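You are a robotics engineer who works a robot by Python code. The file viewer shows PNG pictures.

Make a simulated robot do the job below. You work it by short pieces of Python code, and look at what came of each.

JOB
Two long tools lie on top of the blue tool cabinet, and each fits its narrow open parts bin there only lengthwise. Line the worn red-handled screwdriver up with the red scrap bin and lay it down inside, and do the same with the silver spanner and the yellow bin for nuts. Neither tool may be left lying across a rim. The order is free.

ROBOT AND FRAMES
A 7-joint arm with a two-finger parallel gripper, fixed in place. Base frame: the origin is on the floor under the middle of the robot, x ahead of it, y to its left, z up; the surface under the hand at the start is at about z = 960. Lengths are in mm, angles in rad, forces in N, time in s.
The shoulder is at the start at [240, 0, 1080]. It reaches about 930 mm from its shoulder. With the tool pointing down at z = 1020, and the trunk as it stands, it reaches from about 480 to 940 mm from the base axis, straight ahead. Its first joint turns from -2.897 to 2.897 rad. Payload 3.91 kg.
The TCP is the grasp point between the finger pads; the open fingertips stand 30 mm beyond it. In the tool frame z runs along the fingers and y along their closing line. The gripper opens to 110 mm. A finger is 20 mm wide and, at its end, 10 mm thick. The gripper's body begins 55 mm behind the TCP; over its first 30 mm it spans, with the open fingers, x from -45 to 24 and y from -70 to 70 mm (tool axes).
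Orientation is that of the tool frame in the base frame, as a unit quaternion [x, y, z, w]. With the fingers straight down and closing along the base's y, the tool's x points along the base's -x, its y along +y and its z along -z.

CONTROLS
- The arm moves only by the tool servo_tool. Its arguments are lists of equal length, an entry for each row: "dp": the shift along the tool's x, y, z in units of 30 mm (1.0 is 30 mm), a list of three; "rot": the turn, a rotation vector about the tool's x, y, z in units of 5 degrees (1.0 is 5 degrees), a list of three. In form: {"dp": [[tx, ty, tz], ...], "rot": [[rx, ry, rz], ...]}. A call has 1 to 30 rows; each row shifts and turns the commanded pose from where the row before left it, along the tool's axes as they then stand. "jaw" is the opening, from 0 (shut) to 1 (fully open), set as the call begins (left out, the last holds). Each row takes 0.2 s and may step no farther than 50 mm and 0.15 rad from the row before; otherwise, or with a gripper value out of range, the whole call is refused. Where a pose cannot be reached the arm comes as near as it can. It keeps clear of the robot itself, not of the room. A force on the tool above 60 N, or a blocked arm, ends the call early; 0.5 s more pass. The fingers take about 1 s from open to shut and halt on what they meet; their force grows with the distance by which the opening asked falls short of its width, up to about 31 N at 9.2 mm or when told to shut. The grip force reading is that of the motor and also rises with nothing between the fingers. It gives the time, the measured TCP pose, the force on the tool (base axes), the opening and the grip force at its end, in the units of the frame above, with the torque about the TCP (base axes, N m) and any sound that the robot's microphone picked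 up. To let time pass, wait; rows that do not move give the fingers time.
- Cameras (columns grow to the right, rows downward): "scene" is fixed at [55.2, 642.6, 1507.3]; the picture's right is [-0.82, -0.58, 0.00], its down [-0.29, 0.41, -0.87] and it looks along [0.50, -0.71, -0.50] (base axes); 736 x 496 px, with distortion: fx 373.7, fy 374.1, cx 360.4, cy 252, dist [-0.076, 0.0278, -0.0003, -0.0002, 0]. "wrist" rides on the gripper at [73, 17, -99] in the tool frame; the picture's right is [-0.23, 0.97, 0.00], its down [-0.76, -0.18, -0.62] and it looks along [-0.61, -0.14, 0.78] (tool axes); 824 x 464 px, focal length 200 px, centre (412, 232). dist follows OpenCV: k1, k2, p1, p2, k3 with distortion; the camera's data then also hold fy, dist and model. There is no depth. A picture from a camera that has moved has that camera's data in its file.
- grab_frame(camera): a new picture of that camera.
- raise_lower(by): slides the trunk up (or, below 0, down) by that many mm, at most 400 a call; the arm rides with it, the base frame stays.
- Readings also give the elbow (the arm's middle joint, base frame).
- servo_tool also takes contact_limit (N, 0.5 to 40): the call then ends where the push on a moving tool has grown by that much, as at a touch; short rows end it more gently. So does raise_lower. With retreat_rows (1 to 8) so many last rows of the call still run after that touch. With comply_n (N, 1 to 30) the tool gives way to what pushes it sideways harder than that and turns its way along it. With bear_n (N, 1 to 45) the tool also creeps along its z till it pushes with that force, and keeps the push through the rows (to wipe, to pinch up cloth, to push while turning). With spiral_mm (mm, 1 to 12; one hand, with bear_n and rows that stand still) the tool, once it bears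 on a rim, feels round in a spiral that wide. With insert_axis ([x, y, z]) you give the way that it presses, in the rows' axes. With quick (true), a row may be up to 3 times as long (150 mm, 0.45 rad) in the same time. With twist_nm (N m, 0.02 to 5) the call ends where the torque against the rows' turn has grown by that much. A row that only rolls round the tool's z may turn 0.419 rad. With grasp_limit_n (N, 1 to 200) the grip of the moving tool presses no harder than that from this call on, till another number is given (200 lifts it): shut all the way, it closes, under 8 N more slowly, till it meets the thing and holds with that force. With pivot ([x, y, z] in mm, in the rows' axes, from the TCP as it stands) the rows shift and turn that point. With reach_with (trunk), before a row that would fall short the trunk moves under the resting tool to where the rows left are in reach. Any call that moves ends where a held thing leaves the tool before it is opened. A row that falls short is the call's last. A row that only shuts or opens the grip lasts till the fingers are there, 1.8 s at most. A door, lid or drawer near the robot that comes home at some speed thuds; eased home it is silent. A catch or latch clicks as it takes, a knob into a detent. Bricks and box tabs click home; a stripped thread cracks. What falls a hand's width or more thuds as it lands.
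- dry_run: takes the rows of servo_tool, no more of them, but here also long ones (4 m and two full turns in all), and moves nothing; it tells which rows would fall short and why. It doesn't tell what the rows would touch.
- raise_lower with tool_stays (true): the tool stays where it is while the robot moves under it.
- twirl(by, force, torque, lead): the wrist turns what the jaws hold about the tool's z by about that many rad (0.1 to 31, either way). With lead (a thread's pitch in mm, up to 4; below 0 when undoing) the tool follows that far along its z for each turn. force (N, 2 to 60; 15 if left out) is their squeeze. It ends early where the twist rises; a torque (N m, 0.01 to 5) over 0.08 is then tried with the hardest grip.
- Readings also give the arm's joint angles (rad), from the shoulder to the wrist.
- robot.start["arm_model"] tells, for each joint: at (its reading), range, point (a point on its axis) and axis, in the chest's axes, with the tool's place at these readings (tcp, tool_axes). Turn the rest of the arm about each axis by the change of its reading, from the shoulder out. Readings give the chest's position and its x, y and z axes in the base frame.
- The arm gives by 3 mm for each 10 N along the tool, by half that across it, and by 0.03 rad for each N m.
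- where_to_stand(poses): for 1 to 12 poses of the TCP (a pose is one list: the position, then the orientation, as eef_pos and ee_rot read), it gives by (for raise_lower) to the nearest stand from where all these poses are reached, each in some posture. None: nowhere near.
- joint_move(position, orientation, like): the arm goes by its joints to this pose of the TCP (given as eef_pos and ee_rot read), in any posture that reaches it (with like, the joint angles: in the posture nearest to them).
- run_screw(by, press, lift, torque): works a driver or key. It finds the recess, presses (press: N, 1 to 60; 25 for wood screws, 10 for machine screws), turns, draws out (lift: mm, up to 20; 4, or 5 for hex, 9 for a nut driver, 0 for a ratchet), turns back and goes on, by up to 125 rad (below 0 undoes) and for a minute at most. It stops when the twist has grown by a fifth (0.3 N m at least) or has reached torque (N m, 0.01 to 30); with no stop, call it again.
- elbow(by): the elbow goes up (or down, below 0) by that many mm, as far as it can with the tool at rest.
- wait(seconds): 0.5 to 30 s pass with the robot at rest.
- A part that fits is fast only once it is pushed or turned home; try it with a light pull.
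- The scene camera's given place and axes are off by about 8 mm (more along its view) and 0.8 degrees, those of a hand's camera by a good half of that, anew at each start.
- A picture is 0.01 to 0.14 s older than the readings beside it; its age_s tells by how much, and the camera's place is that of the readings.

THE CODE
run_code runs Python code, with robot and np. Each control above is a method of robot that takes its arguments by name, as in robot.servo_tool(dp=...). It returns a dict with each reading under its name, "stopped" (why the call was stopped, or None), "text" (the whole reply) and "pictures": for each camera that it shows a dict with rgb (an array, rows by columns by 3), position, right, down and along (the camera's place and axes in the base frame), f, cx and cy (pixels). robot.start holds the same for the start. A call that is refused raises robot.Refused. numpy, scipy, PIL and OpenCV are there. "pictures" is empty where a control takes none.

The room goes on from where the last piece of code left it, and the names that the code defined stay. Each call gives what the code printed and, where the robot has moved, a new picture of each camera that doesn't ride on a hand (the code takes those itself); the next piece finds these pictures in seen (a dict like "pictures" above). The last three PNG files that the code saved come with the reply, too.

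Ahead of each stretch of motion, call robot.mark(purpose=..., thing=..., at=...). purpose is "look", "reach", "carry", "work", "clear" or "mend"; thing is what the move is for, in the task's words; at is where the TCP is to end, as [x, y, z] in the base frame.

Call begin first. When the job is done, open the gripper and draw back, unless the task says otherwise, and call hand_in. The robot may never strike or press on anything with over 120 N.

Request:
begin()

```text
The code runs in /workdir/runs/start0.
clock: 0.0
eef_pos: [541.6, 51.3, 1266.3]
ee_rot: [-0.001, 1.0, 0.0, 0.0]
wrist_force: [0.2, 0.9, 0.5]
torque: [-0.01, 0.02, -0.01]
opening: 110.1
gripper_force: 0.2
joint angles: [1.037, 2.138, -0.813, 1.826, -0.744, 2.011, -1.927]
elbow: [409.7, -238.3, 1293.0]
trunk travel left (down, up): [-595.0, 88.0]
chest position: [139.5, 0.4, 1079.2]
chest axes: [[1.0, 0.0004, 0.0], [-0.0004, 1.0, 0.0], [0.0, 0.0, 1.0]]
at 0 s; pictures: scene
```

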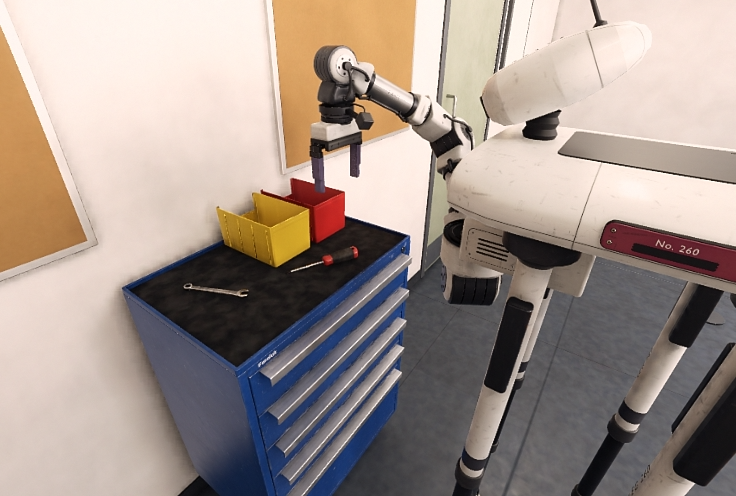

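```python
from PIL import Image
print(robot.start.keys())
print(robot.start["arm_model"])
s=robot.grab_frame(camera="scene"); w=robot.grab_frame(camera="wrist")
S=s["pictures"]["scene"]; W=w["pictures"]["wrist"]
for P in (S,W):
    print({k:v for k,v in P.items() if k!='rgb'})
Image.fromarray(S['rgb']).crop((100,150,430,400)).resize((1320,1000),Image.LANCZOS).save('s.png')
Image.fromarray(W['rgb']).resize((1648,928),Image.LANCZOS).save('w.png')
print(w['text'])
```

```text
dict_keys(['stopped', 'text', 'clock', 'eef_pos', 'ee_rot', 'wrist_force', 'torque', 'opening', 'gripper_force', 'joint angles', 'elbow', 'trunk travel left (down, up)', 'chest position', 'chest axes', 'pictures', 'arm_model'])
{'at': [1.03603, 2.13838, -0.81263, 1.82509, -0.74368, 2.00992, -1.92615], 'range': [[-2.86234, 2.86234], [-1.15192, 2.16421], [-2.56563, 2.56563], [0.03491, 2.56563], [-2.86234, 2.86234], [-2.00713, 2.00713], [-3.00197, 3.00197]], 'point': [[100.0, 0.0, 100.0], [100.0, 0.0, 0.0], [146.4, -78.4, 58.1], [270.1, -236.9, 214.0], [324.9, -157.8, 286.5], [401.7, 49.9, 390.8], [401.8, 50.0, 320.8]], 'axis': [[0.0, 0.0, -1.0], [-0.8603, -0.5097, 0.0], [0.4298, -0.7255, 0.5376], [-0.7905, -0.0147, 0.6123], [0.3141, 0.8485, 0.4259], [-0.9377, 0.3473, -0.0004], [0.0006, 0.0006, -1.0]], 'slides': [False, False, False, False, False, False, False], 'tcp': [401.9, 50.0, 185.8], 'tool_axes': [[-1.0, -0.0006, -0.0006], [-0.0006, 1.0, 0.0006], [0.0006, 0.0006, -1.0]]}
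{'position': array([  55.2,  642.6, 1507.3]), 'right': array([-0.8156, -0.5786,  0.    ]), 'down': array([-0.2873,  0.405 , -0.868 ]), 'along': array([ 0.5022, -0.708 , -0.4966]), 'f': 373.7, 'cx': 360.4, 'cy': 252.0, 'fy': 374.1, 'dist': array([-0.076 ,  0.0278, -0.0003, -0.0002,  0.    ]), 'model': 'radial', 'age_s': 0.025}
{'position': array([ 468.2,   67.3, 1364.9]), 'right': array([2.258e-01, 9.742e-01, 7.000e-04]), 'down': array([ 0.7609, -0.1768,  0.6243]), 'along': array([ 0.6082, -0.1404, -0.7812]), 'f': 199.8, 'cx': 412.0, 'cy': 232.0, 'age_s': 0.02}
taken
at 0 s; pictures: s.png, w.png
```

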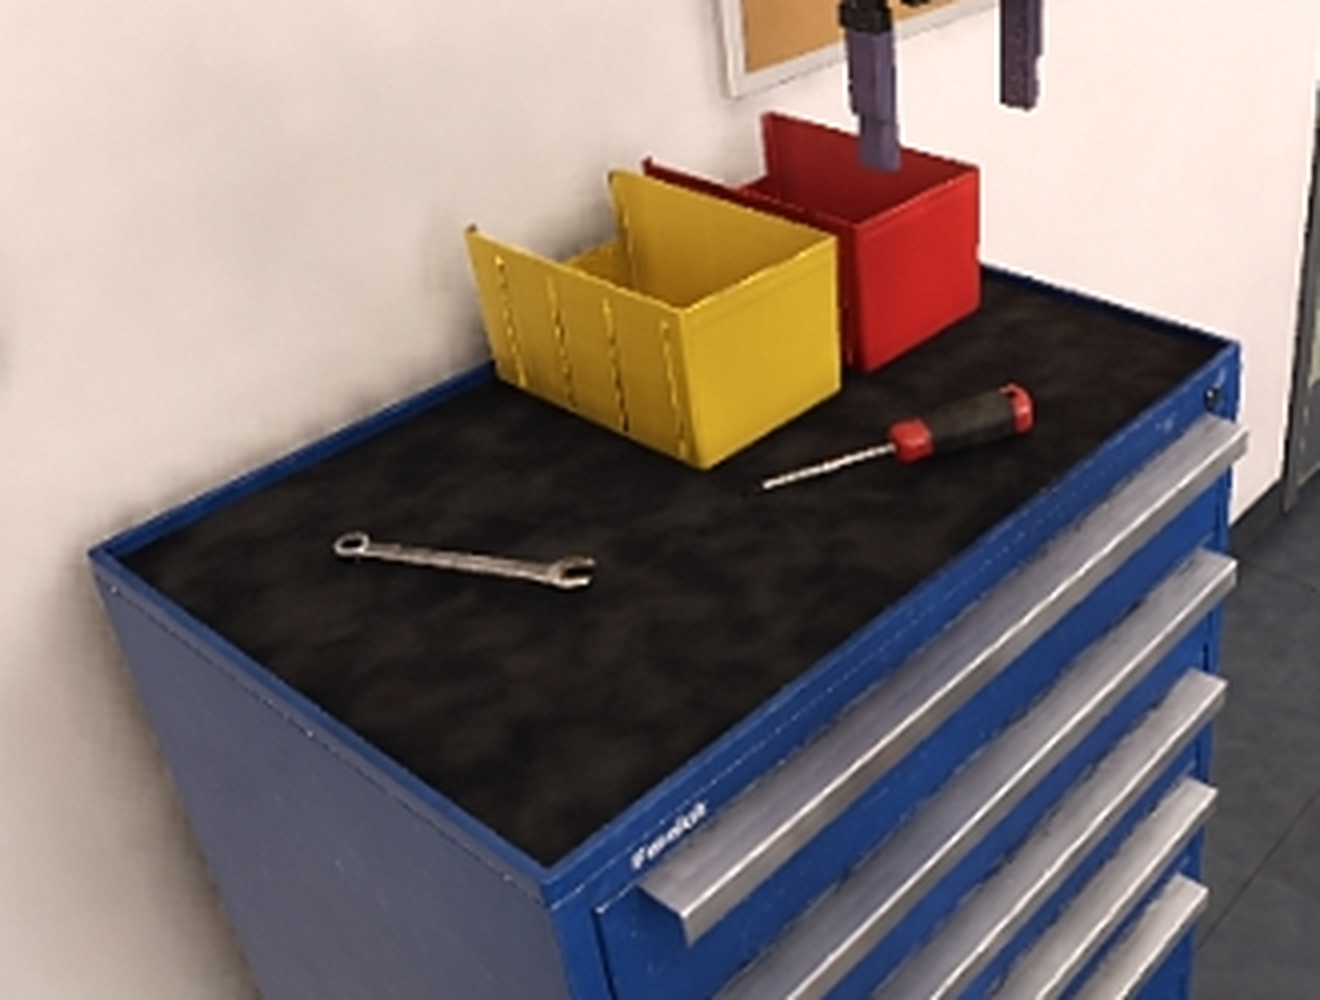

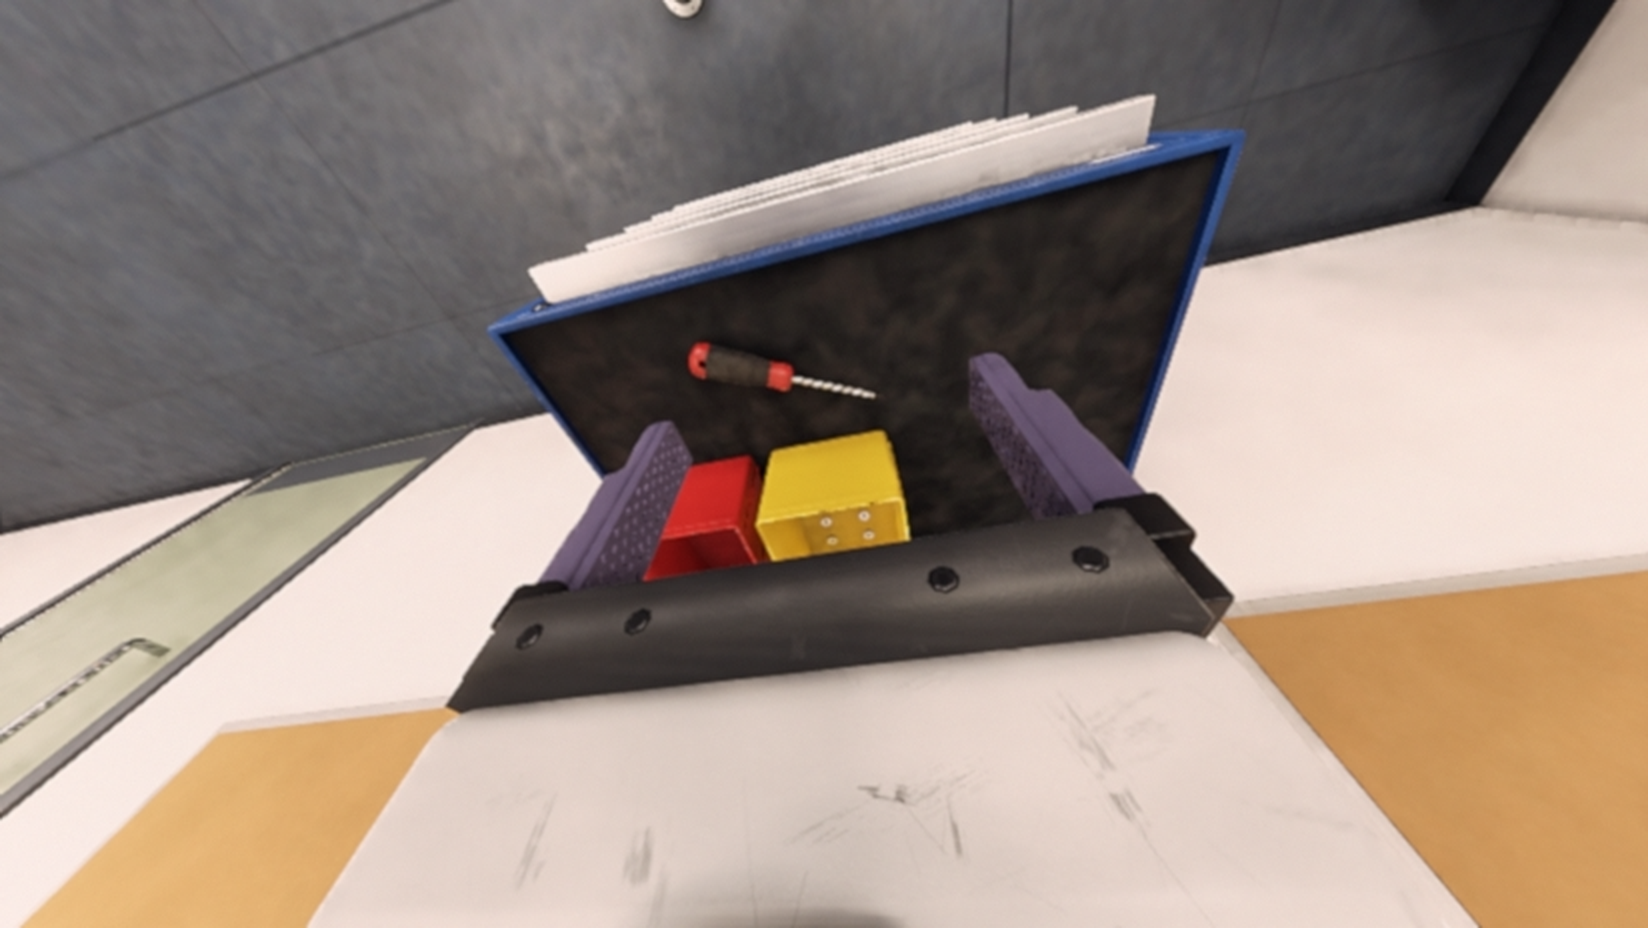

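```python
import cv2
from PIL import ImageDraw
from scipy.spatial.transform import Rotation as Rot
np.set_printoptions(precision=2,suppress=True)
def grab(cam,n=4):
    Ps=[robot.grab_frame(camera=cam)["pictures"][cam] for _ in range(n)]
    P=dict(Ps[-1]); P['rgb']=np.mean([p['rgb'].astype(float) for p in Ps],0).round().astype(np.uint8); return P
def K(P): return np.array([[P['f'],0,P['cx']],[0,P.get('fy',P['f']),P['cy']],[0,0,1.]])
def ray(P,uv):
    n=cv2.undistortPoints(np.array([[uv]],float),K(P),np.array(P.get('dist',np.zeros(5)),float))[0,0]
    d=n[0]*np.array(P['right'])+n[1]*np.array(P['down'])+np.array(P['along']); return d/np.linalg.norm(d)
def onz(P,uv,z):
    d=ray(P,uv); o=np.array(P['position']); return o+d*(z-o[2])/d[2]
def proj(P,X):
    X=np.atleast_2d(np.array(X,float)); c=(X-P['position'])@np.array([P['right'],P['down'],P['along']]).T
    return cv2.projectPoints(c,np.zeros(3),np.zeros(3),K(P),np.array(P.get('dist',np.zeros(5)),float))[0][:,0]
def tri(*obs):
    A=np.zeros((3,3));b=np.zeros(3)
    for P,uv in obs:
        d=ray(P,uv);M=np.eye(3)-np.outer(d,d);A+=M;b+=M@P['position']
    X=np.linalg.solve(A,b)
    return X,[round(float(np.linalg.norm(np.cross(X-P['position'],ray(P,uv)))),1) for P,uv in obs]
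def zoom(P,box,sc,name,gamma=1.0,step=10,pts=None,lines=None):
    a=(255*(P['rgb']/255.)**gamma).astype(np.uint8)
    im=Image.fromarray(a).crop(box).resize(((box[2]-box[0])*sc,(box[3]-box[1])*sc),Image.BICUBIC)
    d=ImageDraw.Draw(im)
    f=lambda u,v:((u-box[0]+.5)*sc,(v-box[1]+.5)*sc)
    for u in range(-(-box[0]//step)*step,box[2],step):
        x=f(u,0)[0]; d.line([x,0,x,8],fill='cyan'); d.text((x+2,8),str(u),fill='cyan')
        for v in range(-(-box[1]//step)*step,box[3],step):
            y=f(0,v)[1]; d.ellipse([x-1,y-1,x+1,y+1],fill='cyan')
    for v in range(-(-box[1]//step)*step,box[3],step):
        y=f(0,v)[1]; d.line([0,y,8,y],fill='cyan'); d.text((10,y-5),str(v),fill='cyan')
    if pts is not None:
        for u,v in proj(P,pts):
            x,y=f(u,v); d.ellipse([x-3,y-3,x+3,y+3],outline='lime')
    if lines is not None:
        for L in lines:
            d.line([f(u,v) for u,v in proj(P,L)],fill='lime')
    im.save(name)
S0=grab('scene',6); W0=grab('wrist',6)
zoom(S0,(205,168,370,283),9,'a.png',0.7)
zoom(W0,(310,160,470,300),8,'b.png',0.7)
zoom(S0,(170,265,265,315),14,'c.png',0.7)
```

```text
at 0 s; pictures: a.png, b.png, c.png
```

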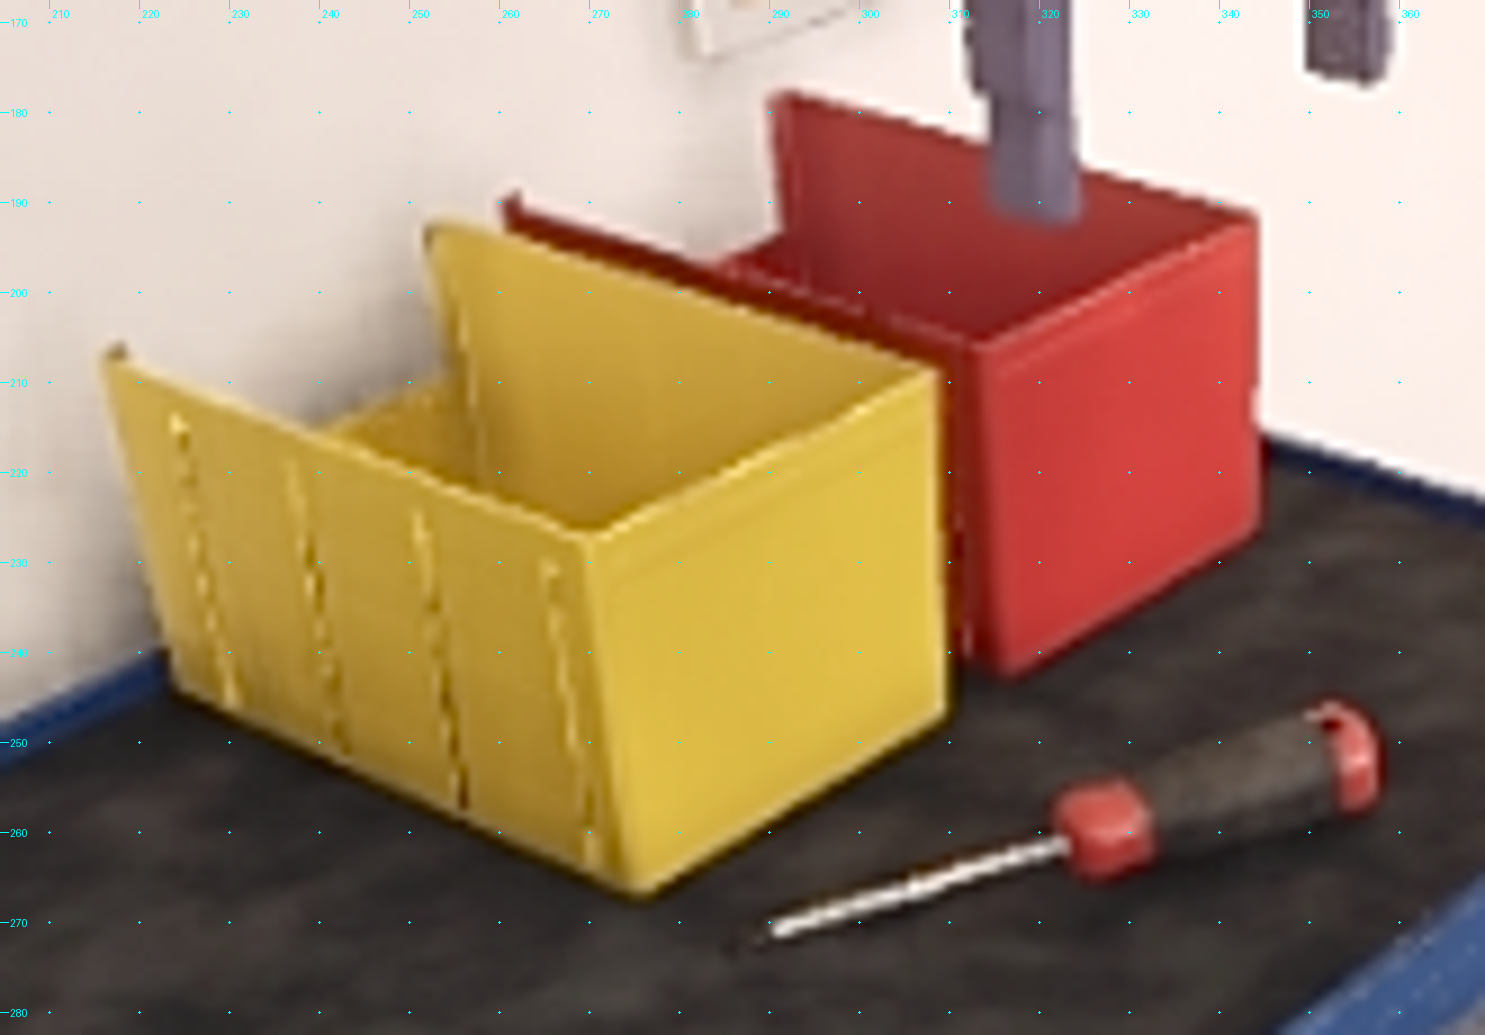

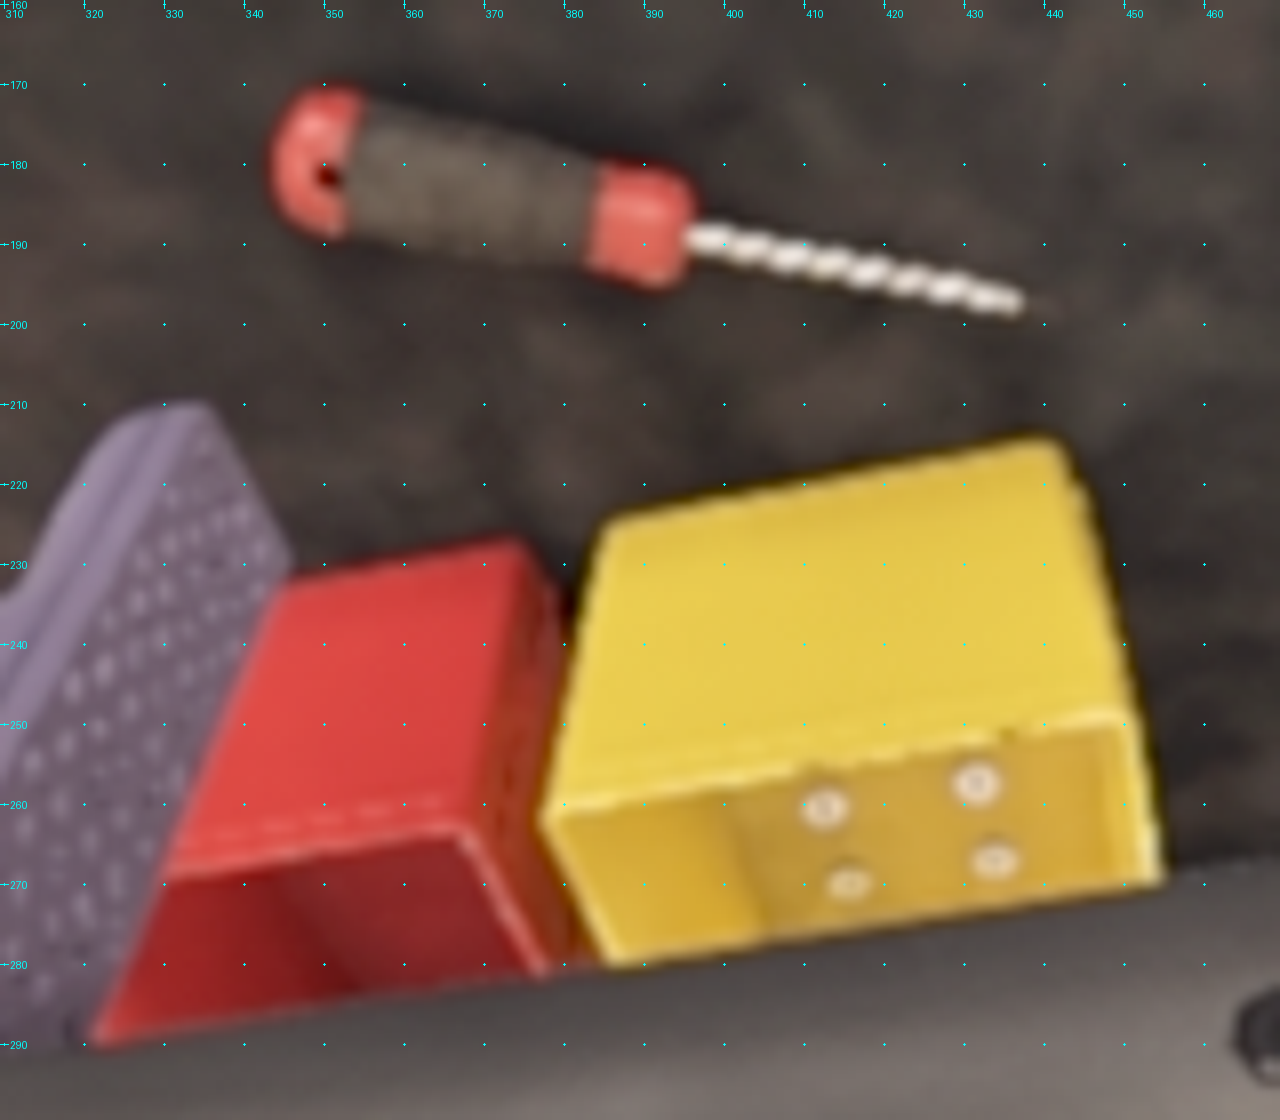

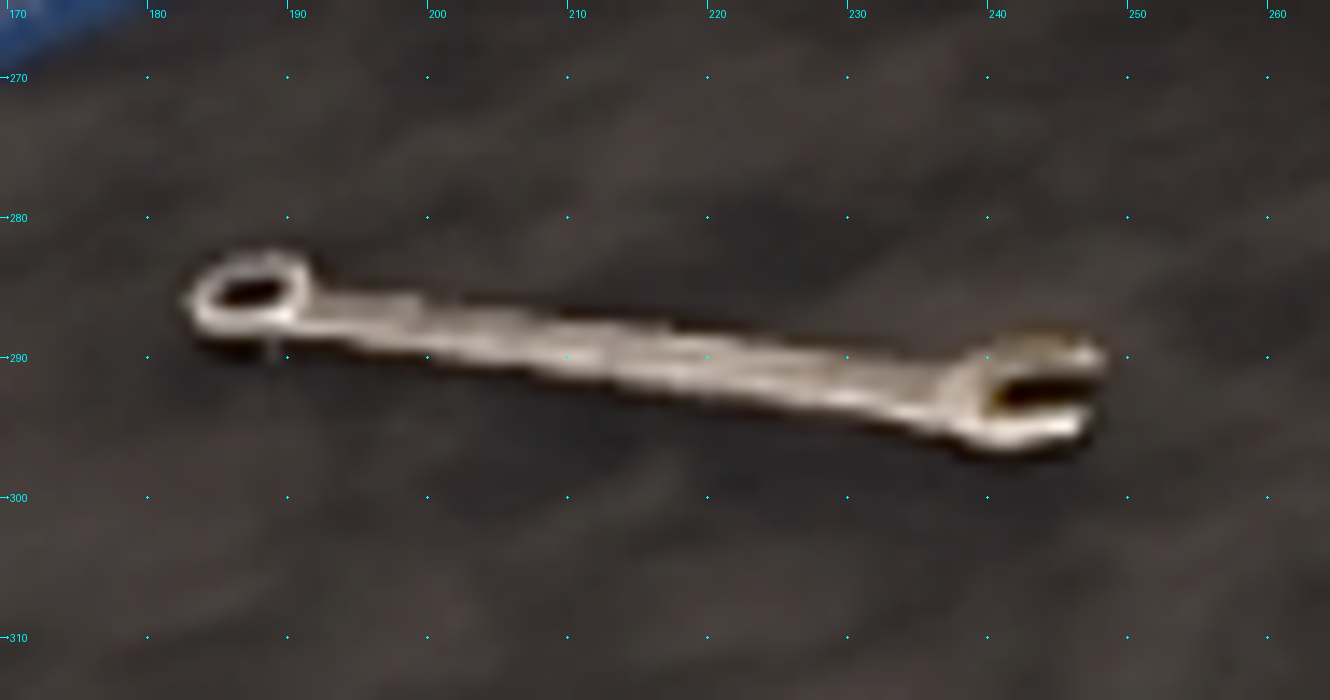

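```python
pairs={'Yb_L':((275.5,267.3),(441.5,214)),'Yb_R':((310,247),(385.3,224.5)),'Yt_L':((269.8,228),(450.7,248)),'Yt_R':((309,208.6),(377,261)),
'Rb_L':((316.3,243.3),(374.5,226.7)),'Rt_L':((313.5,206.5),(367.3,262.3)),'sh_end':((290.3,271),(437.3,197.3)),'sh_root':((323,261.3),(395.5,188.7)),
'cabFL':((236.5,371),(621.5,64.8)),'cabFR':((409.8,235.3),(243.5,163.5))}
for k,(a,b) in pairs.items(): print(k,*tri((S0,a),(W0,b)))
print('fingers',proj(S0,[[541.6,51.3+60,1236.3],[541.6,51.3-60,1236.3]]))
for z in (1070,1080):
  print(z)
  for k,uv in {'Yt_BL':(216,206.8),'Yt_BR':(253.5,191.7),'Yt_FL':(269.8,228),'Yt_FR':(309,208.6),'Rt_BL':(260.3,189.5),'Rt_BR':(291.5,177.4),'Rt_FL':(313.5,206.5),'Rt_FR':(344.2,191.2)}.items(): print(k,onz(S0,uv,z))
for k,uv in {'Yb_BL':(223.7,244.3),'Yb_FL':(275.5,267.3),'Yb_FR':(310,247),'Rb_FL':(316.3,243.3),'Rb_FR':(344.7,226.5),'ring':(187.3,285.3),'open':(247.5,292.5),'tip':(285,273)}.items(): print(k,onz(S0,uv,960))
zoom(S0,(295,110,385,200),11,'a.png',0.7)
zoom(W0,(400,180,470,220),16,'b.png',0.45)
zoom(S0,(110,200,420,390),5,'c.png',0.7,step=20)
```

```text
Yb_L [739.5   76.53 968.68] [0.1, 0.1]
Yb_R [738.75 -62.46 969.04] [0.2, 0.2]
Yt_L [ 737.02   80.22 1089.44] [0.2, 0.2]
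Yt_R [ 735.31  -65.54 1092.56] [0.5, 0.5]
Rb_L [738.93 -90.72 969.08] [0.0, 0.0]
Rt_L [ 736.34  -86.18 1091.28] [0.0, 0.0]
sh_end [688.27  72.71 974.6 ] [1.3, 1.3]
sh_root [645.78 -10.43 978.3 ] [1.6, 1.6]
cabFL [530.15 378.33 969.63] [1.4, 1.4]
cabFR [ 528.33 -286.7   975.85] [1.9, 1.9]
fingers [[316.32 192.86]
 [351.58 177.26]]
1070
Yt_BL [1013.93   47.68 1070.  ]
Yt_BR [1019.24 -103.79 1070.  ]
Yt_FL [ 769.03   53.96 1070.  ]
Yt_FR [ 771.41 -103.77 1070.  ]
Rt_BL [1016.43 -130.86 1070.  ]
Rt_BR [1018.92 -281.8  1070.  ]
Rt_FL [ 771.11 -123.44 1070.  ]
Rt_FR [ 774.58 -279.17 1070.  ]
1080
Yt_BL [ 992.01   61.28 1080.  ]
Yt_BR [ 997.2   -86.72 1080.  ]
Yt_FL [ 752.71   67.42 1080.  ]
Yt_FR [ 755.03  -86.7  1080.  ]
Rt_BL [ 994.45 -113.17 1080.  ]
Rt_BR [ 996.88 -260.66 1080.  ]
Rt_FL [ 754.74 -105.92 1080.  ]
Rt_FR [ 758.13 -258.09 1080.  ]
Yb_BL [980.81  67.75 960.  ]
Yb_FL [750.74  67.39 960.  ]
Yb_FR [750.55 -74.3  960.  ]
Rb_FL [ 750.51 -103.08  960.  ]
Rb_FR [ 750.97 -247.4   960.  ]
ring [873.56 262.9  960.  ]
open [720.79 191.22 960.  ]
tip [708.46  72.65 960.  ]
at 0 s; pictures: a.png, b.png, c.png
```

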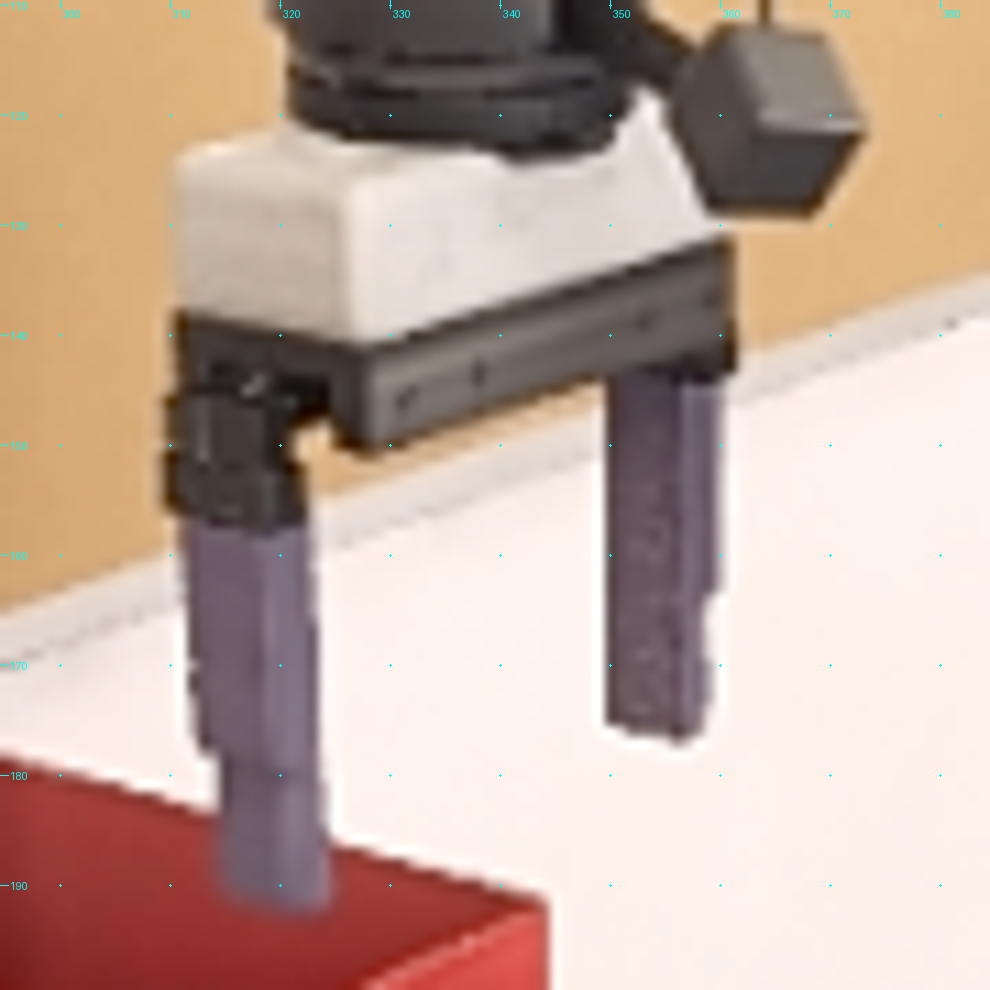

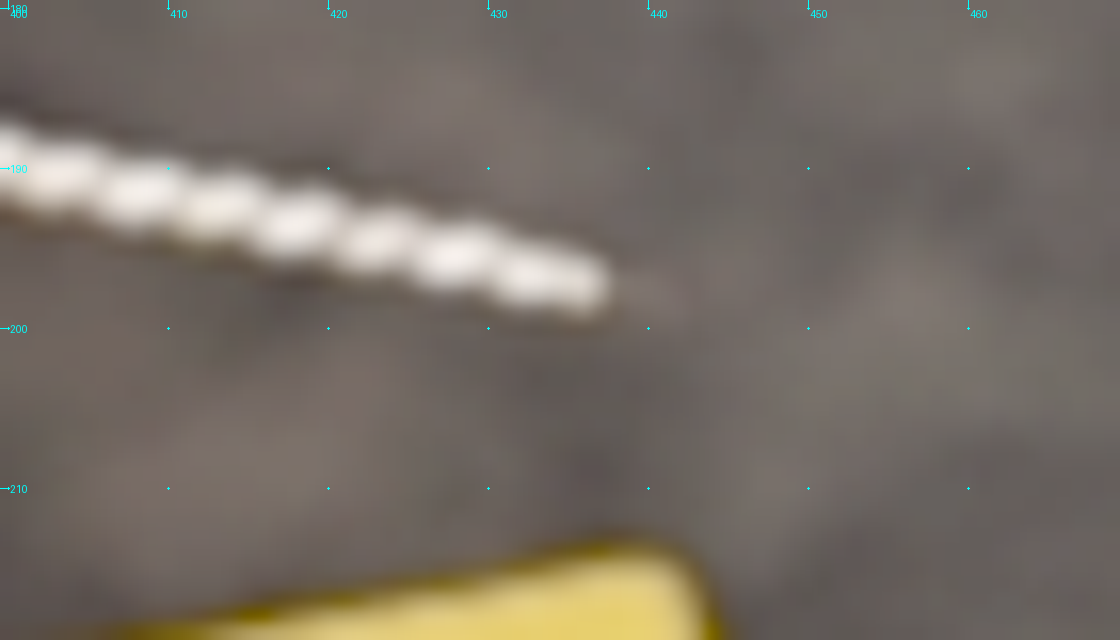

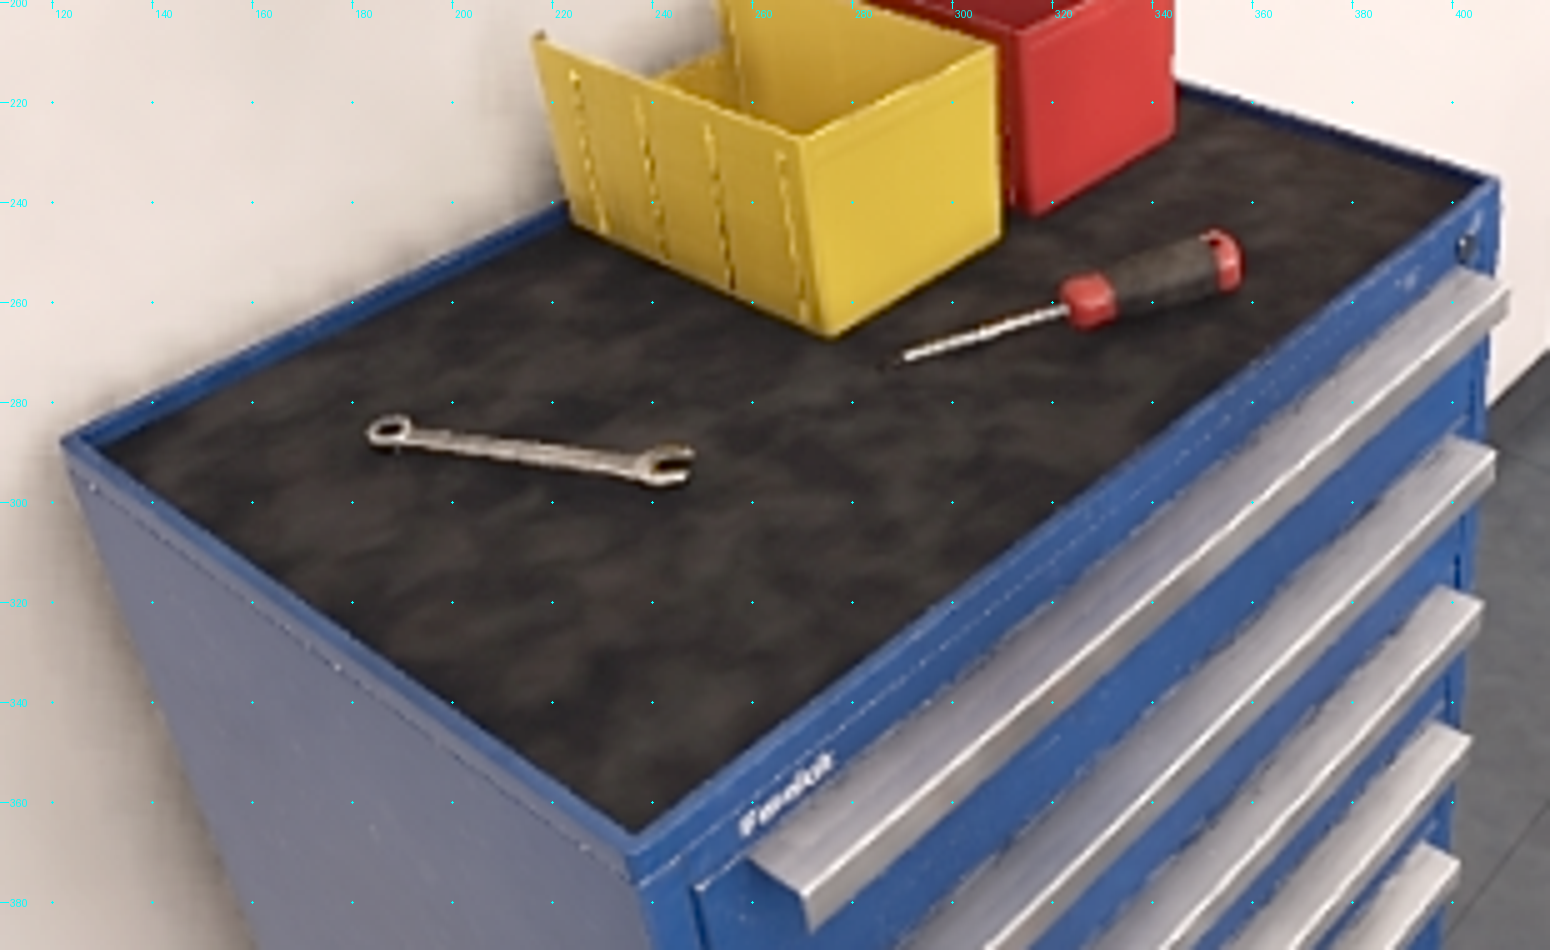

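```python
def onplane(P,uv,ax,val):
    d=ray(P,uv); o=np.array(P['position']); return o+d*(val-o[ax])/d[ax]
p0=np.array(robot.start['eef_pos']); R0=Rot.from_quat(robot.start['ee_rot']).as_matrix()
off=np.array([2.7,-1.5])
for k,uv in {'rail_bot_L':(328.5,151),'rail_top_L':(328,141),'rail_bot_R':(361.5,143),'rail_top_R':(361,131),'white_top_L':(326,126)}.items():
    print(k,(onplane(S0,np.array(uv)-off,0,517.6)-p0)@R0)
for k,uv in {'fing_top':(321,158),'step':(321,180),'tip':(322,192.7),'back_top':(310.5,138),'back_white':(310,124),'back_bot':(310.5,145.5)}.items():
    print(k,(onplane(S0,np.array(uv)-off,1,51.3+68)-p0)@R0)
for k,uv in {'rail_bot_L':(562.5,254),'rail_top_L':(602.5,317.5),'rail_top_R':(229,356),'rail_bot_R':(255,301)}.items():
    print(k,(onplane(W0,uv,0,517.6)-p0)@R0)
for z in (975,980,985):
    print(z,'butt',onz(W0,(343.3,178.7),z),'root',onz(W0,(395.5,188.7),z-4),'tip',onz(W0,(443,198.5),z-10))
zoom(W0,(460,160,640,350),7,'a.png',0.6)
zoom(W0,(200,195,380,385),7,'b.png',0.6)
```

```text
rail_bot_L [ 23.89  53.07 -54.32]
rail_top_L [ 23.89  53.27 -73.29]
rail_bot_R [ 24.11 -54.71 -48.03]
rail_top_R [ 24.11 -53.01 -73.32]
white_top_L [  23.89   57.09 -101.5 ]
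fing_top [ 17.3   68.03 -43.23]
step [14.23 68.03  0.92]
tip [15.01 68.03 27.08]
back_top [ -6.49  67.99 -77.78]
back_white [  -5.51   67.99 -103.69]
back_bot [ -7.74  67.98 -63.43]
rail_bot_L [ 23.9   48.94 -57.8 ]
rail_top_L [ 23.91  46.69 -76.53]
rail_top_R [ 24.1  -48.55 -76.3 ]
rail_bot_R [ 24.11 -52.83 -58.27]
975 butt [ 602.93 -108.82  975.  ] root [650.7  -11.15 971.  ] tip [701.    85.54 965.  ]
980 butt [ 601.2  -106.56  980.  ] root [648.38 -10.15 976.  ] tip [698.09  85.31 970.  ]
985 butt [ 599.48 -104.3   985.  ] root [646.07  -9.16 981.  ] tip [695.18  85.08 975.  ]
at 0 s; pictures: a.png, b.png
```

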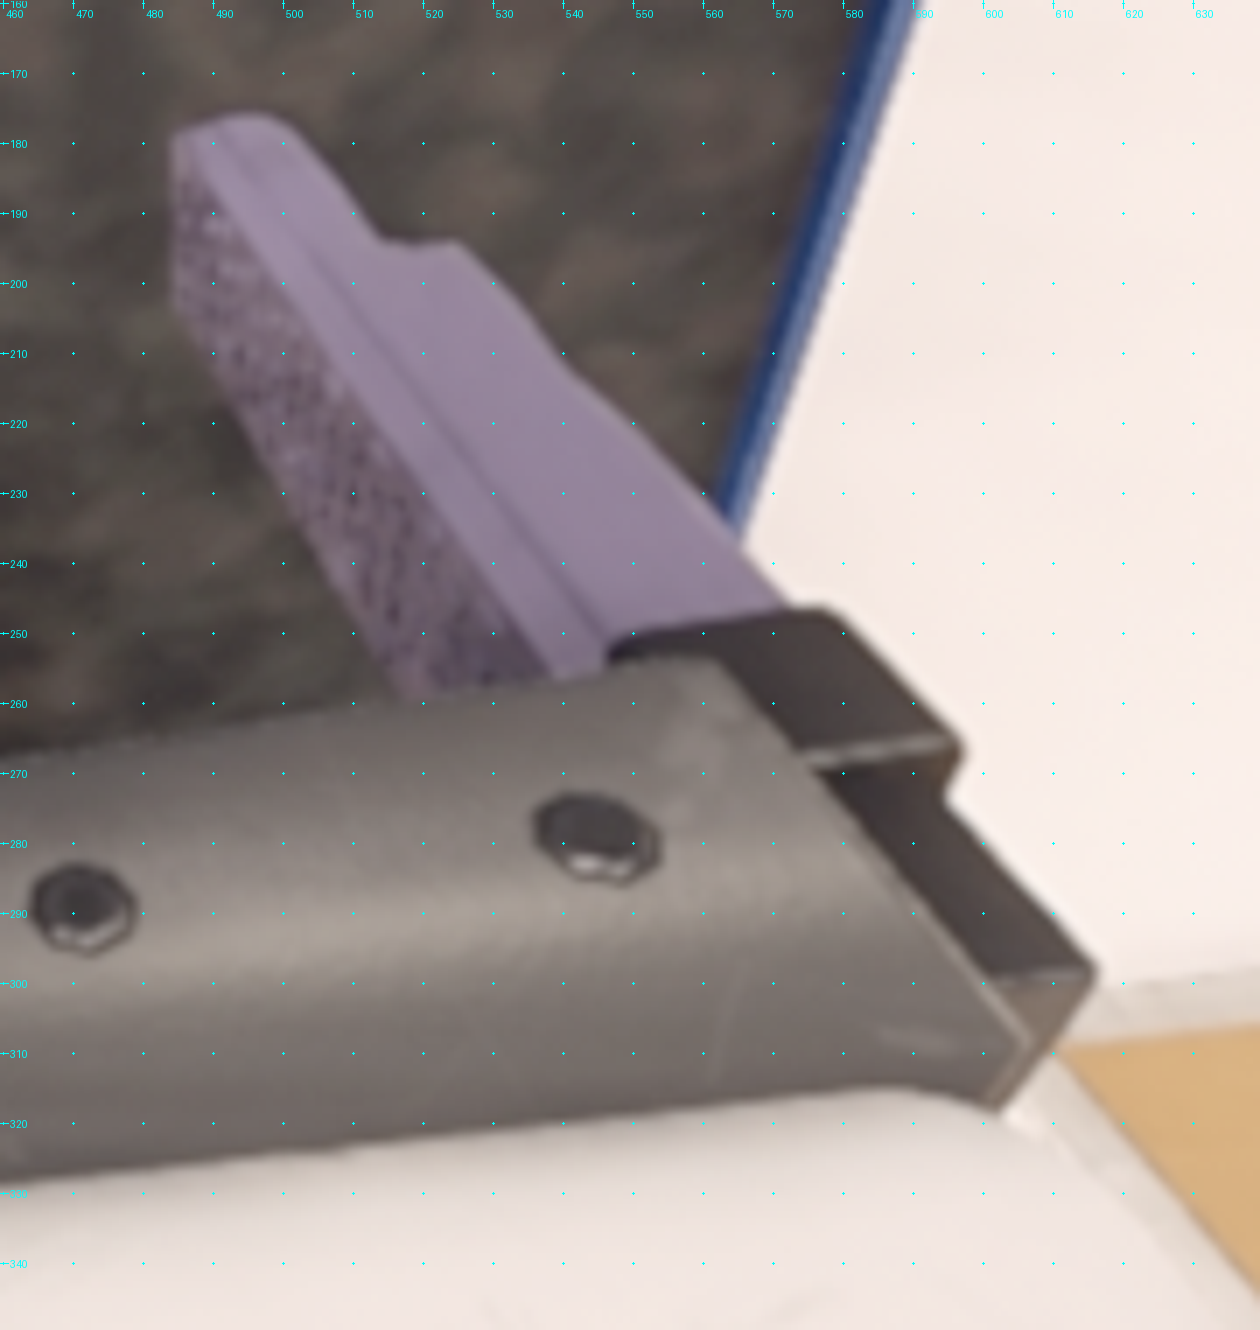

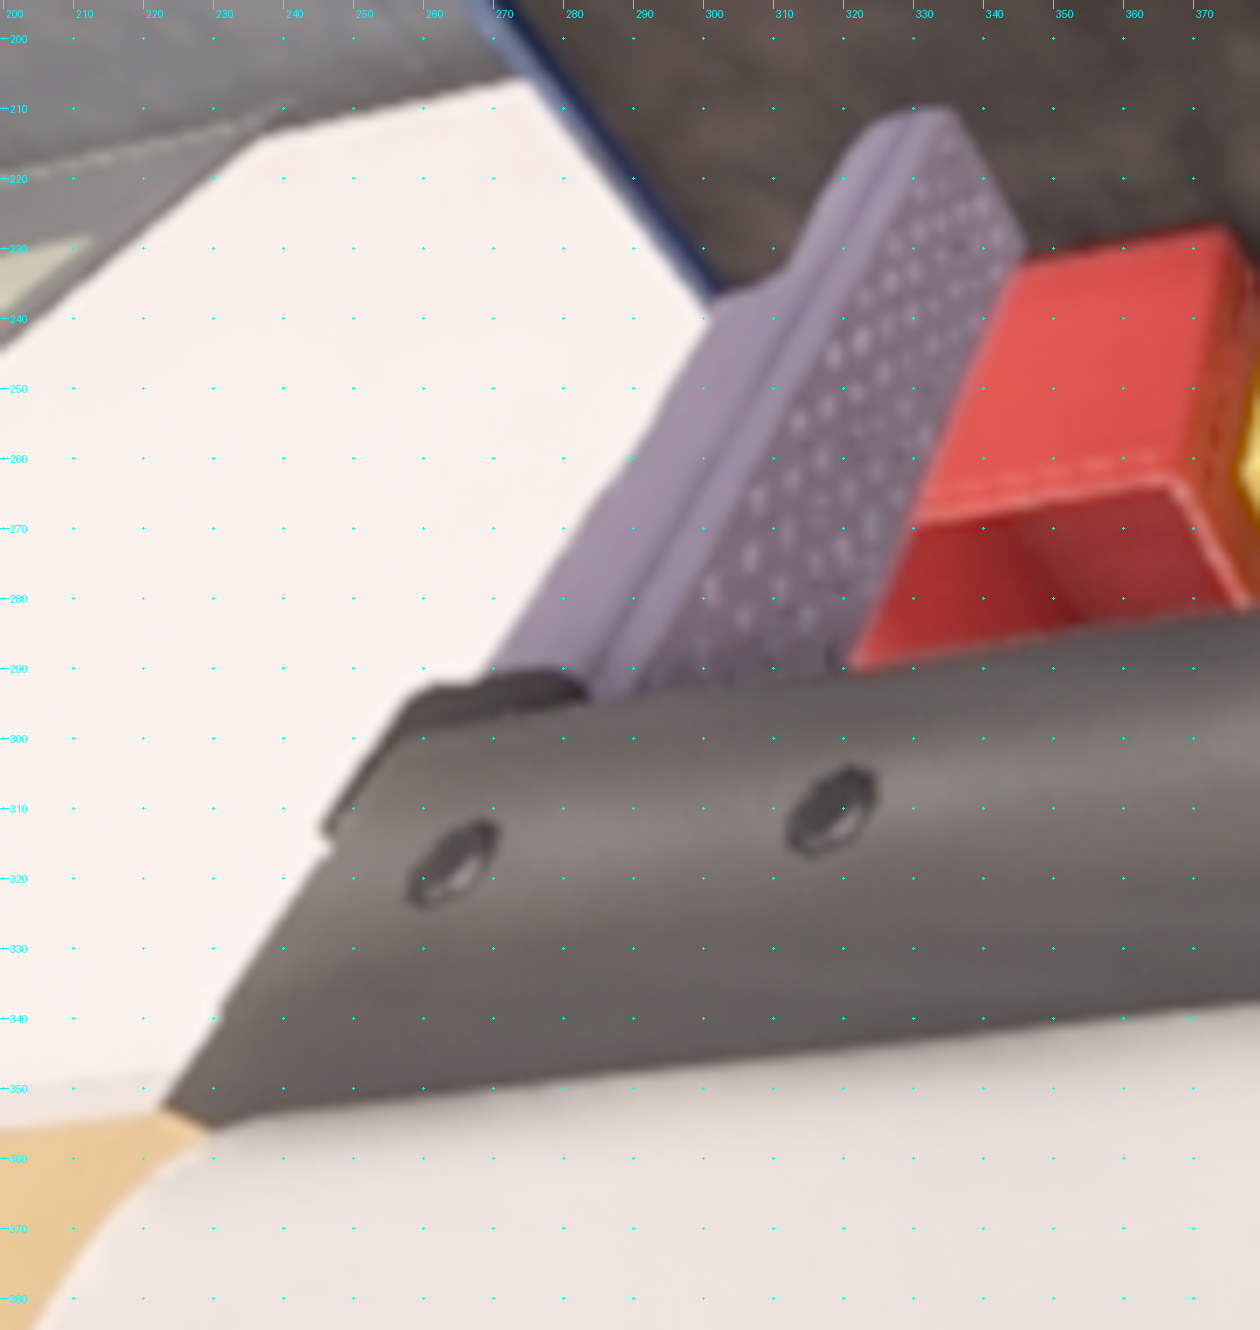

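```python
from scipy.optimize import least_squares
W0['p']=p0; W0['R']=R0
def axes(P): return np.array([P['right'],P['down'],P['along']]).T
def corr(P,c):
    Q=dict(P)
    if 'R' in P:
        R=P['R']; Q['position']=P['position']+R@c[6:9]; A=Rot.from_rotvec(R@c[9:12]).as_matrix()@axes(P)
    else:
        Q['position']=P['position']+c[0:3]; A=Rot.from_rotvec(c[3:6]).as_matrix()@axes(P)
    Q['right'],Q['down'],Q['along']=A.T; return Q
T0=lambda x:p0+R0@np.array(x,float)
print(proj(W0,[T0(x) for x in ([10,55,30],[-10,55,30],[10,-55,30],[-10,-55,30])]))
known=[(W0,T0([9.5,55,30]),(484,179),1),(W0,T0([-9.5,55,30]),(484,204),1),(W0,T0([9.5,-55,30]),(335.5,209.7),1),(W0,T0([-9.5,-55,30]),(346.3,229),1),
 (S0,T0([10,65,30]),(321,193),.7),(S0,T0([-10,65,30]),(314.5,191),.7),(S0,T0([10,55,30]),(324.8,191.5),.7),(S0,T0([-10,-55,30]),(349.6,175.6),.7),(S0,T0([10,-55,30]),(356.3,177.3),.7),(S0,T0([10,-65,30]),(358.7,176),.7)]
obs={k:[(S0,a),(W0,b)] for k,(a,b) in pairs.items()}
def BA(extra=lambda X:[]):
    names=list(obs); x0=np.r_[np.zeros(12),np.concatenate([tri(*obs[k])[0] for k in names])]
    def res(x):
        c=x[:12]; X=dict(zip(names,x[12:].reshape(-1,3))); cache={}
        def C(P):
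            if id(P) not in cache: cache[id(P)]=corr(P,c)
            return cache[id(P)]
        r=[c/np.repeat([5.5,.009,3,.005],3)]
        for P,Xk,uv,sg in known: r.append((proj(C(P),Xk)[0]-uv)/sg)
        for k in names:
            for P,uv in obs[k]: r.append((proj(C(P),X[k])[0]-uv)/.6)
        r.append(np.array(extra(X),float)); return np.concatenate(r)
    o=least_squares(res,x0,x_scale='jac',loss='soft_l1',f_scale=2)
    cov=np.linalg.inv(o.jac.T@o.jac); sd=np.sqrt(np.diag(cov))
    c=o.x[:12]; X=dict(zip(names,o.x[12:].reshape(-1,3)))
    print('cost',o.cost,'scene',c[:3],np.degrees(c[3:6]),'wrist',c[6:9],np.degrees(c[9:12]))
    for i,k in enumerate(names): print(k,X[k],sd[12+3*i:15+3*i],[round(float(np.linalg.norm(proj(corr(P,c),X[k])[0]-uv)),1) for P,uv in obs[k]])
    print('known',[round(float(np.linalg.norm(proj(corr(P,c),Xk)[0]-uv)),1) for P,Xk,uv,sg in known])
    return c,X
c,X=BA(lambda X:[(X['Yb_L'][2]-960)/4,(X['cabFL'][2]-X['cabFR'][2])/.5,(X['Yb_L'][2]-X['Rb_L'][2])/.5,(X['Yb_L'][2]-X['Yb_R'][2])/.5,(X['Yt_L'][2]-X['Yt_R'][2])/.5])
Sc=corr(S0,c); zm=X['Yb_L'][2]; zt=X['Yt_L'][2]
for k,uv in {'ring':(187.3,285.3),'ringend':(183,285),'neck':(236,292.4),'mid':(214,289.4),'open':(247.5,292.5)}.items(): print(k,onz(Sc,uv,zm+5))
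for k,uv in {'Yt_BL':(216,206.8),'Yt_BR':(253.5,191.7),'Yt_FL':(269.8,228),'Yt_FR':(309,208.6),'Rt_BL':(260.3,189.5),'Rt_BR':(291.5,177.4),'Rt_FL':(313.5,206.5),'Rt_FR':(344.2,191.2)}.items(): print(k,onz(Sc,uv,zt))
```

```text
[[490.1  173.6 ]
 [489.83 199.34]
 [338.36 205.99]
 [349.56 226.8 ]]
cost 5.620378751159158 scene [3.5  4.46 2.73] [0.16 0.4  0.09] wrist [ 2.99  3.36 -0.28] [-0.06 -0.13 -0.29]
Yb_L [743.04  81.56 961.74] [2.98 1.87 2.84] [0.4, 0.2]
Yb_R [743.22 -59.73 961.74] [3.12 2.48 2.87] [0.3, 0.2]
Yt_L [ 740.17   85.55 1084.69] [2.81 1.49 2.43] [0.1, 0.1]
Yt_R [ 742.65  -64.68 1084.7 ] [3.09 2.32 2.45] [0.1, 0.1]
Rb_L [743.59 -88.46 961.73] [3.15 2.66 2.88] [0.2, 0.2]
Rt_L [ 743.92  -86.09 1083.11] [4.37 3.3  3.84] [0.1, 0.1]
sh_end [690.26  78.04 969.61] [2.83 1.78 3.42] [0.3, 0.3]
sh_root [648.16  -6.42 972.72] [2.66 2.11 3.63] [0.3, 0.2]
cabFL [528.04 384.95 968.89] [2.09 2.21 2.77] [0.1, 0.1]
cabFR [ 530.67 -287.22  968.94] [2.11 4.23 2.8 ] [0.4, 0.2]
known [0.2, 1.2, 0.2, 0.2, 0.3, 0.7, 0.2, 0.4, 0.2, 0.3]
ring [857.81 277.68 966.74]
ringend [867.99 283.54 966.74]
neck [732.48 223.04 966.74]
mid [787.28 247.74 966.74]
open [709.18 206.47 966.74]
Yt_BL [ 971.45   82.13 1084.69]
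Yt_BR [ 975.78  -61.64 1084.69]
Yt_FL [ 740.45   85.53 1084.69]
Yt_FR [ 742.25  -64.8  1084.69]
Rt_BL [ 973.03  -87.35 1084.69]
Rt_BR [ 974.71 -230.3  1084.69]
Rt_FL [ 741.91  -83.53 1084.69]
Rt_FR [ 744.74 -231.59 1084.69]
at 0 s; pictures: none, as the robot has not moved
```

```python
from scipy.spatial.transform import Slerp
from scipy.interpolate import BPoly
cur=robot.start
def Rz(yaw,pitch=0): return Rot.from_euler('z',yaw,degrees=True)*Rot.from_euler('y',pitch,degrees=True)*Rot.from_quat([0,1,0,0])
def pose(): return np.array(cur['eef_pos'],float),Rot.from_quat(cur['ee_rot'])
def rows(poses,start=None):
    p,R=start or pose(); dp=[];rot=[]
    for q,Q in poses:
        q=np.array(q,float); dp.append((R.inv().apply(q-p)/30).tolist()); rot.append((np.degrees((R.inv()*Q).as_rotvec())/5).tolist()); p,R=q,Q
    return dict(dp=dp,rot=rot)
def curve(ctrl,Q,n,turn=(0,1),start=None):
    p,R=start or pose(); C=np.array([p]+list(ctrl),float)
    B=BPoly(C[:,None,:],[0,1]); u=np.linspace(0,1,400); pts=B(u)
    L=np.r_[0,np.cumsum(np.linalg.norm(np.diff(pts,axis=0),axis=1))]; L/=L[-1]
    t=np.arange(1,n+1)/n; s=.25*t+.75*(3*t**2-2*t**3); sl=Slerp([0,1],Rot.concatenate([R,Q]))
    out=[]
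    for si in s:
        a=np.clip((si-turn[0])/(turn[1]-turn[0]),0,1)
        out.append((B(np.interp(si,L,u)),sl(a)))
    return out
def go(poses,start=None,**kw):
    global cur
    r=rows(poses,start)
    cur=robot.servo_tool(**r,**kw); print(cur['text']); return cur
def wrist(n=5):
    P=grab('wrist',n); p,R=pose(); P['p']=p; P['R']=R.as_matrix(); return P
route=[([787,248,1075],Rz(23.6)),([787,248,992],Rz(23.6)),([800,220,1150],Rz(20)),([860,10,1150],Rz(0)),([860,10,1000],Rz(0)),([860,10,1160],Rz(0)),([640,-40,1150],Rz(-117)),([635,-40,993],Rz(-117)),([640,-40,1160],Rz(-117)),([885,-158,1160],Rz(0)),([885,-158,997],Rz(0)),([885,-158,1200],Rz(0))]
print(robot.dry_run(**rows(route))['text'])
```

```text
would fall short: row 10, 11, 12 (row 10: joint 6, 7 at its end (1 is at the shoulder); short by 11.0 mm and 0.087 rad; the last pose is in reach with the trunk moved by 50.0 mm; with reach_with the robot looks for a place from which the rows are in reach)
at 0 s; pictures: scene
```

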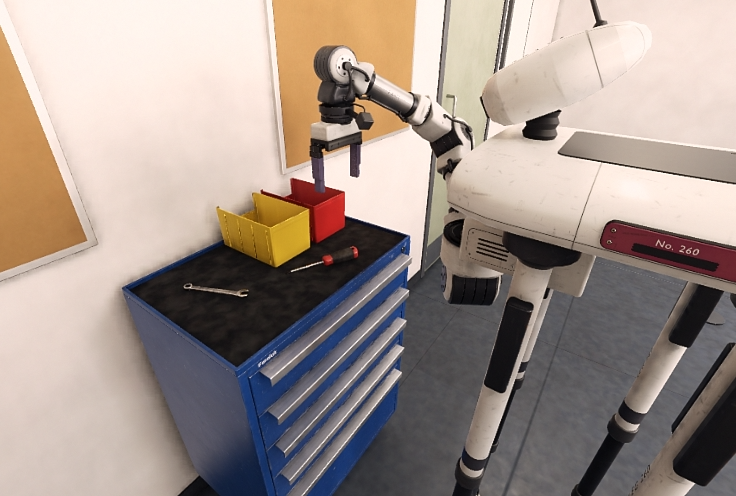

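```python
route=route[:9]+[([825,-158,1160],Rz(-180)),([825,-158,997],Rz(-180)),([825,-158,1200],Rz(-180))]
print(robot.dry_run(**rows(route))['text'])
path=curve([[750,235,1230],[787,248,1075]],Rz(23.6),12)
print(robot.dry_run(**rows(path))['text'], np.linalg.norm(rows(path)['dp'],axis=1)*30)
```

```text
every row is in reach
every row is in reach [13.95 24.16 32.33 38.45 42.53 44.56 44.54 42.48 38.39 32.29 24.14 13.95]
at 0 s; pictures: scene
```

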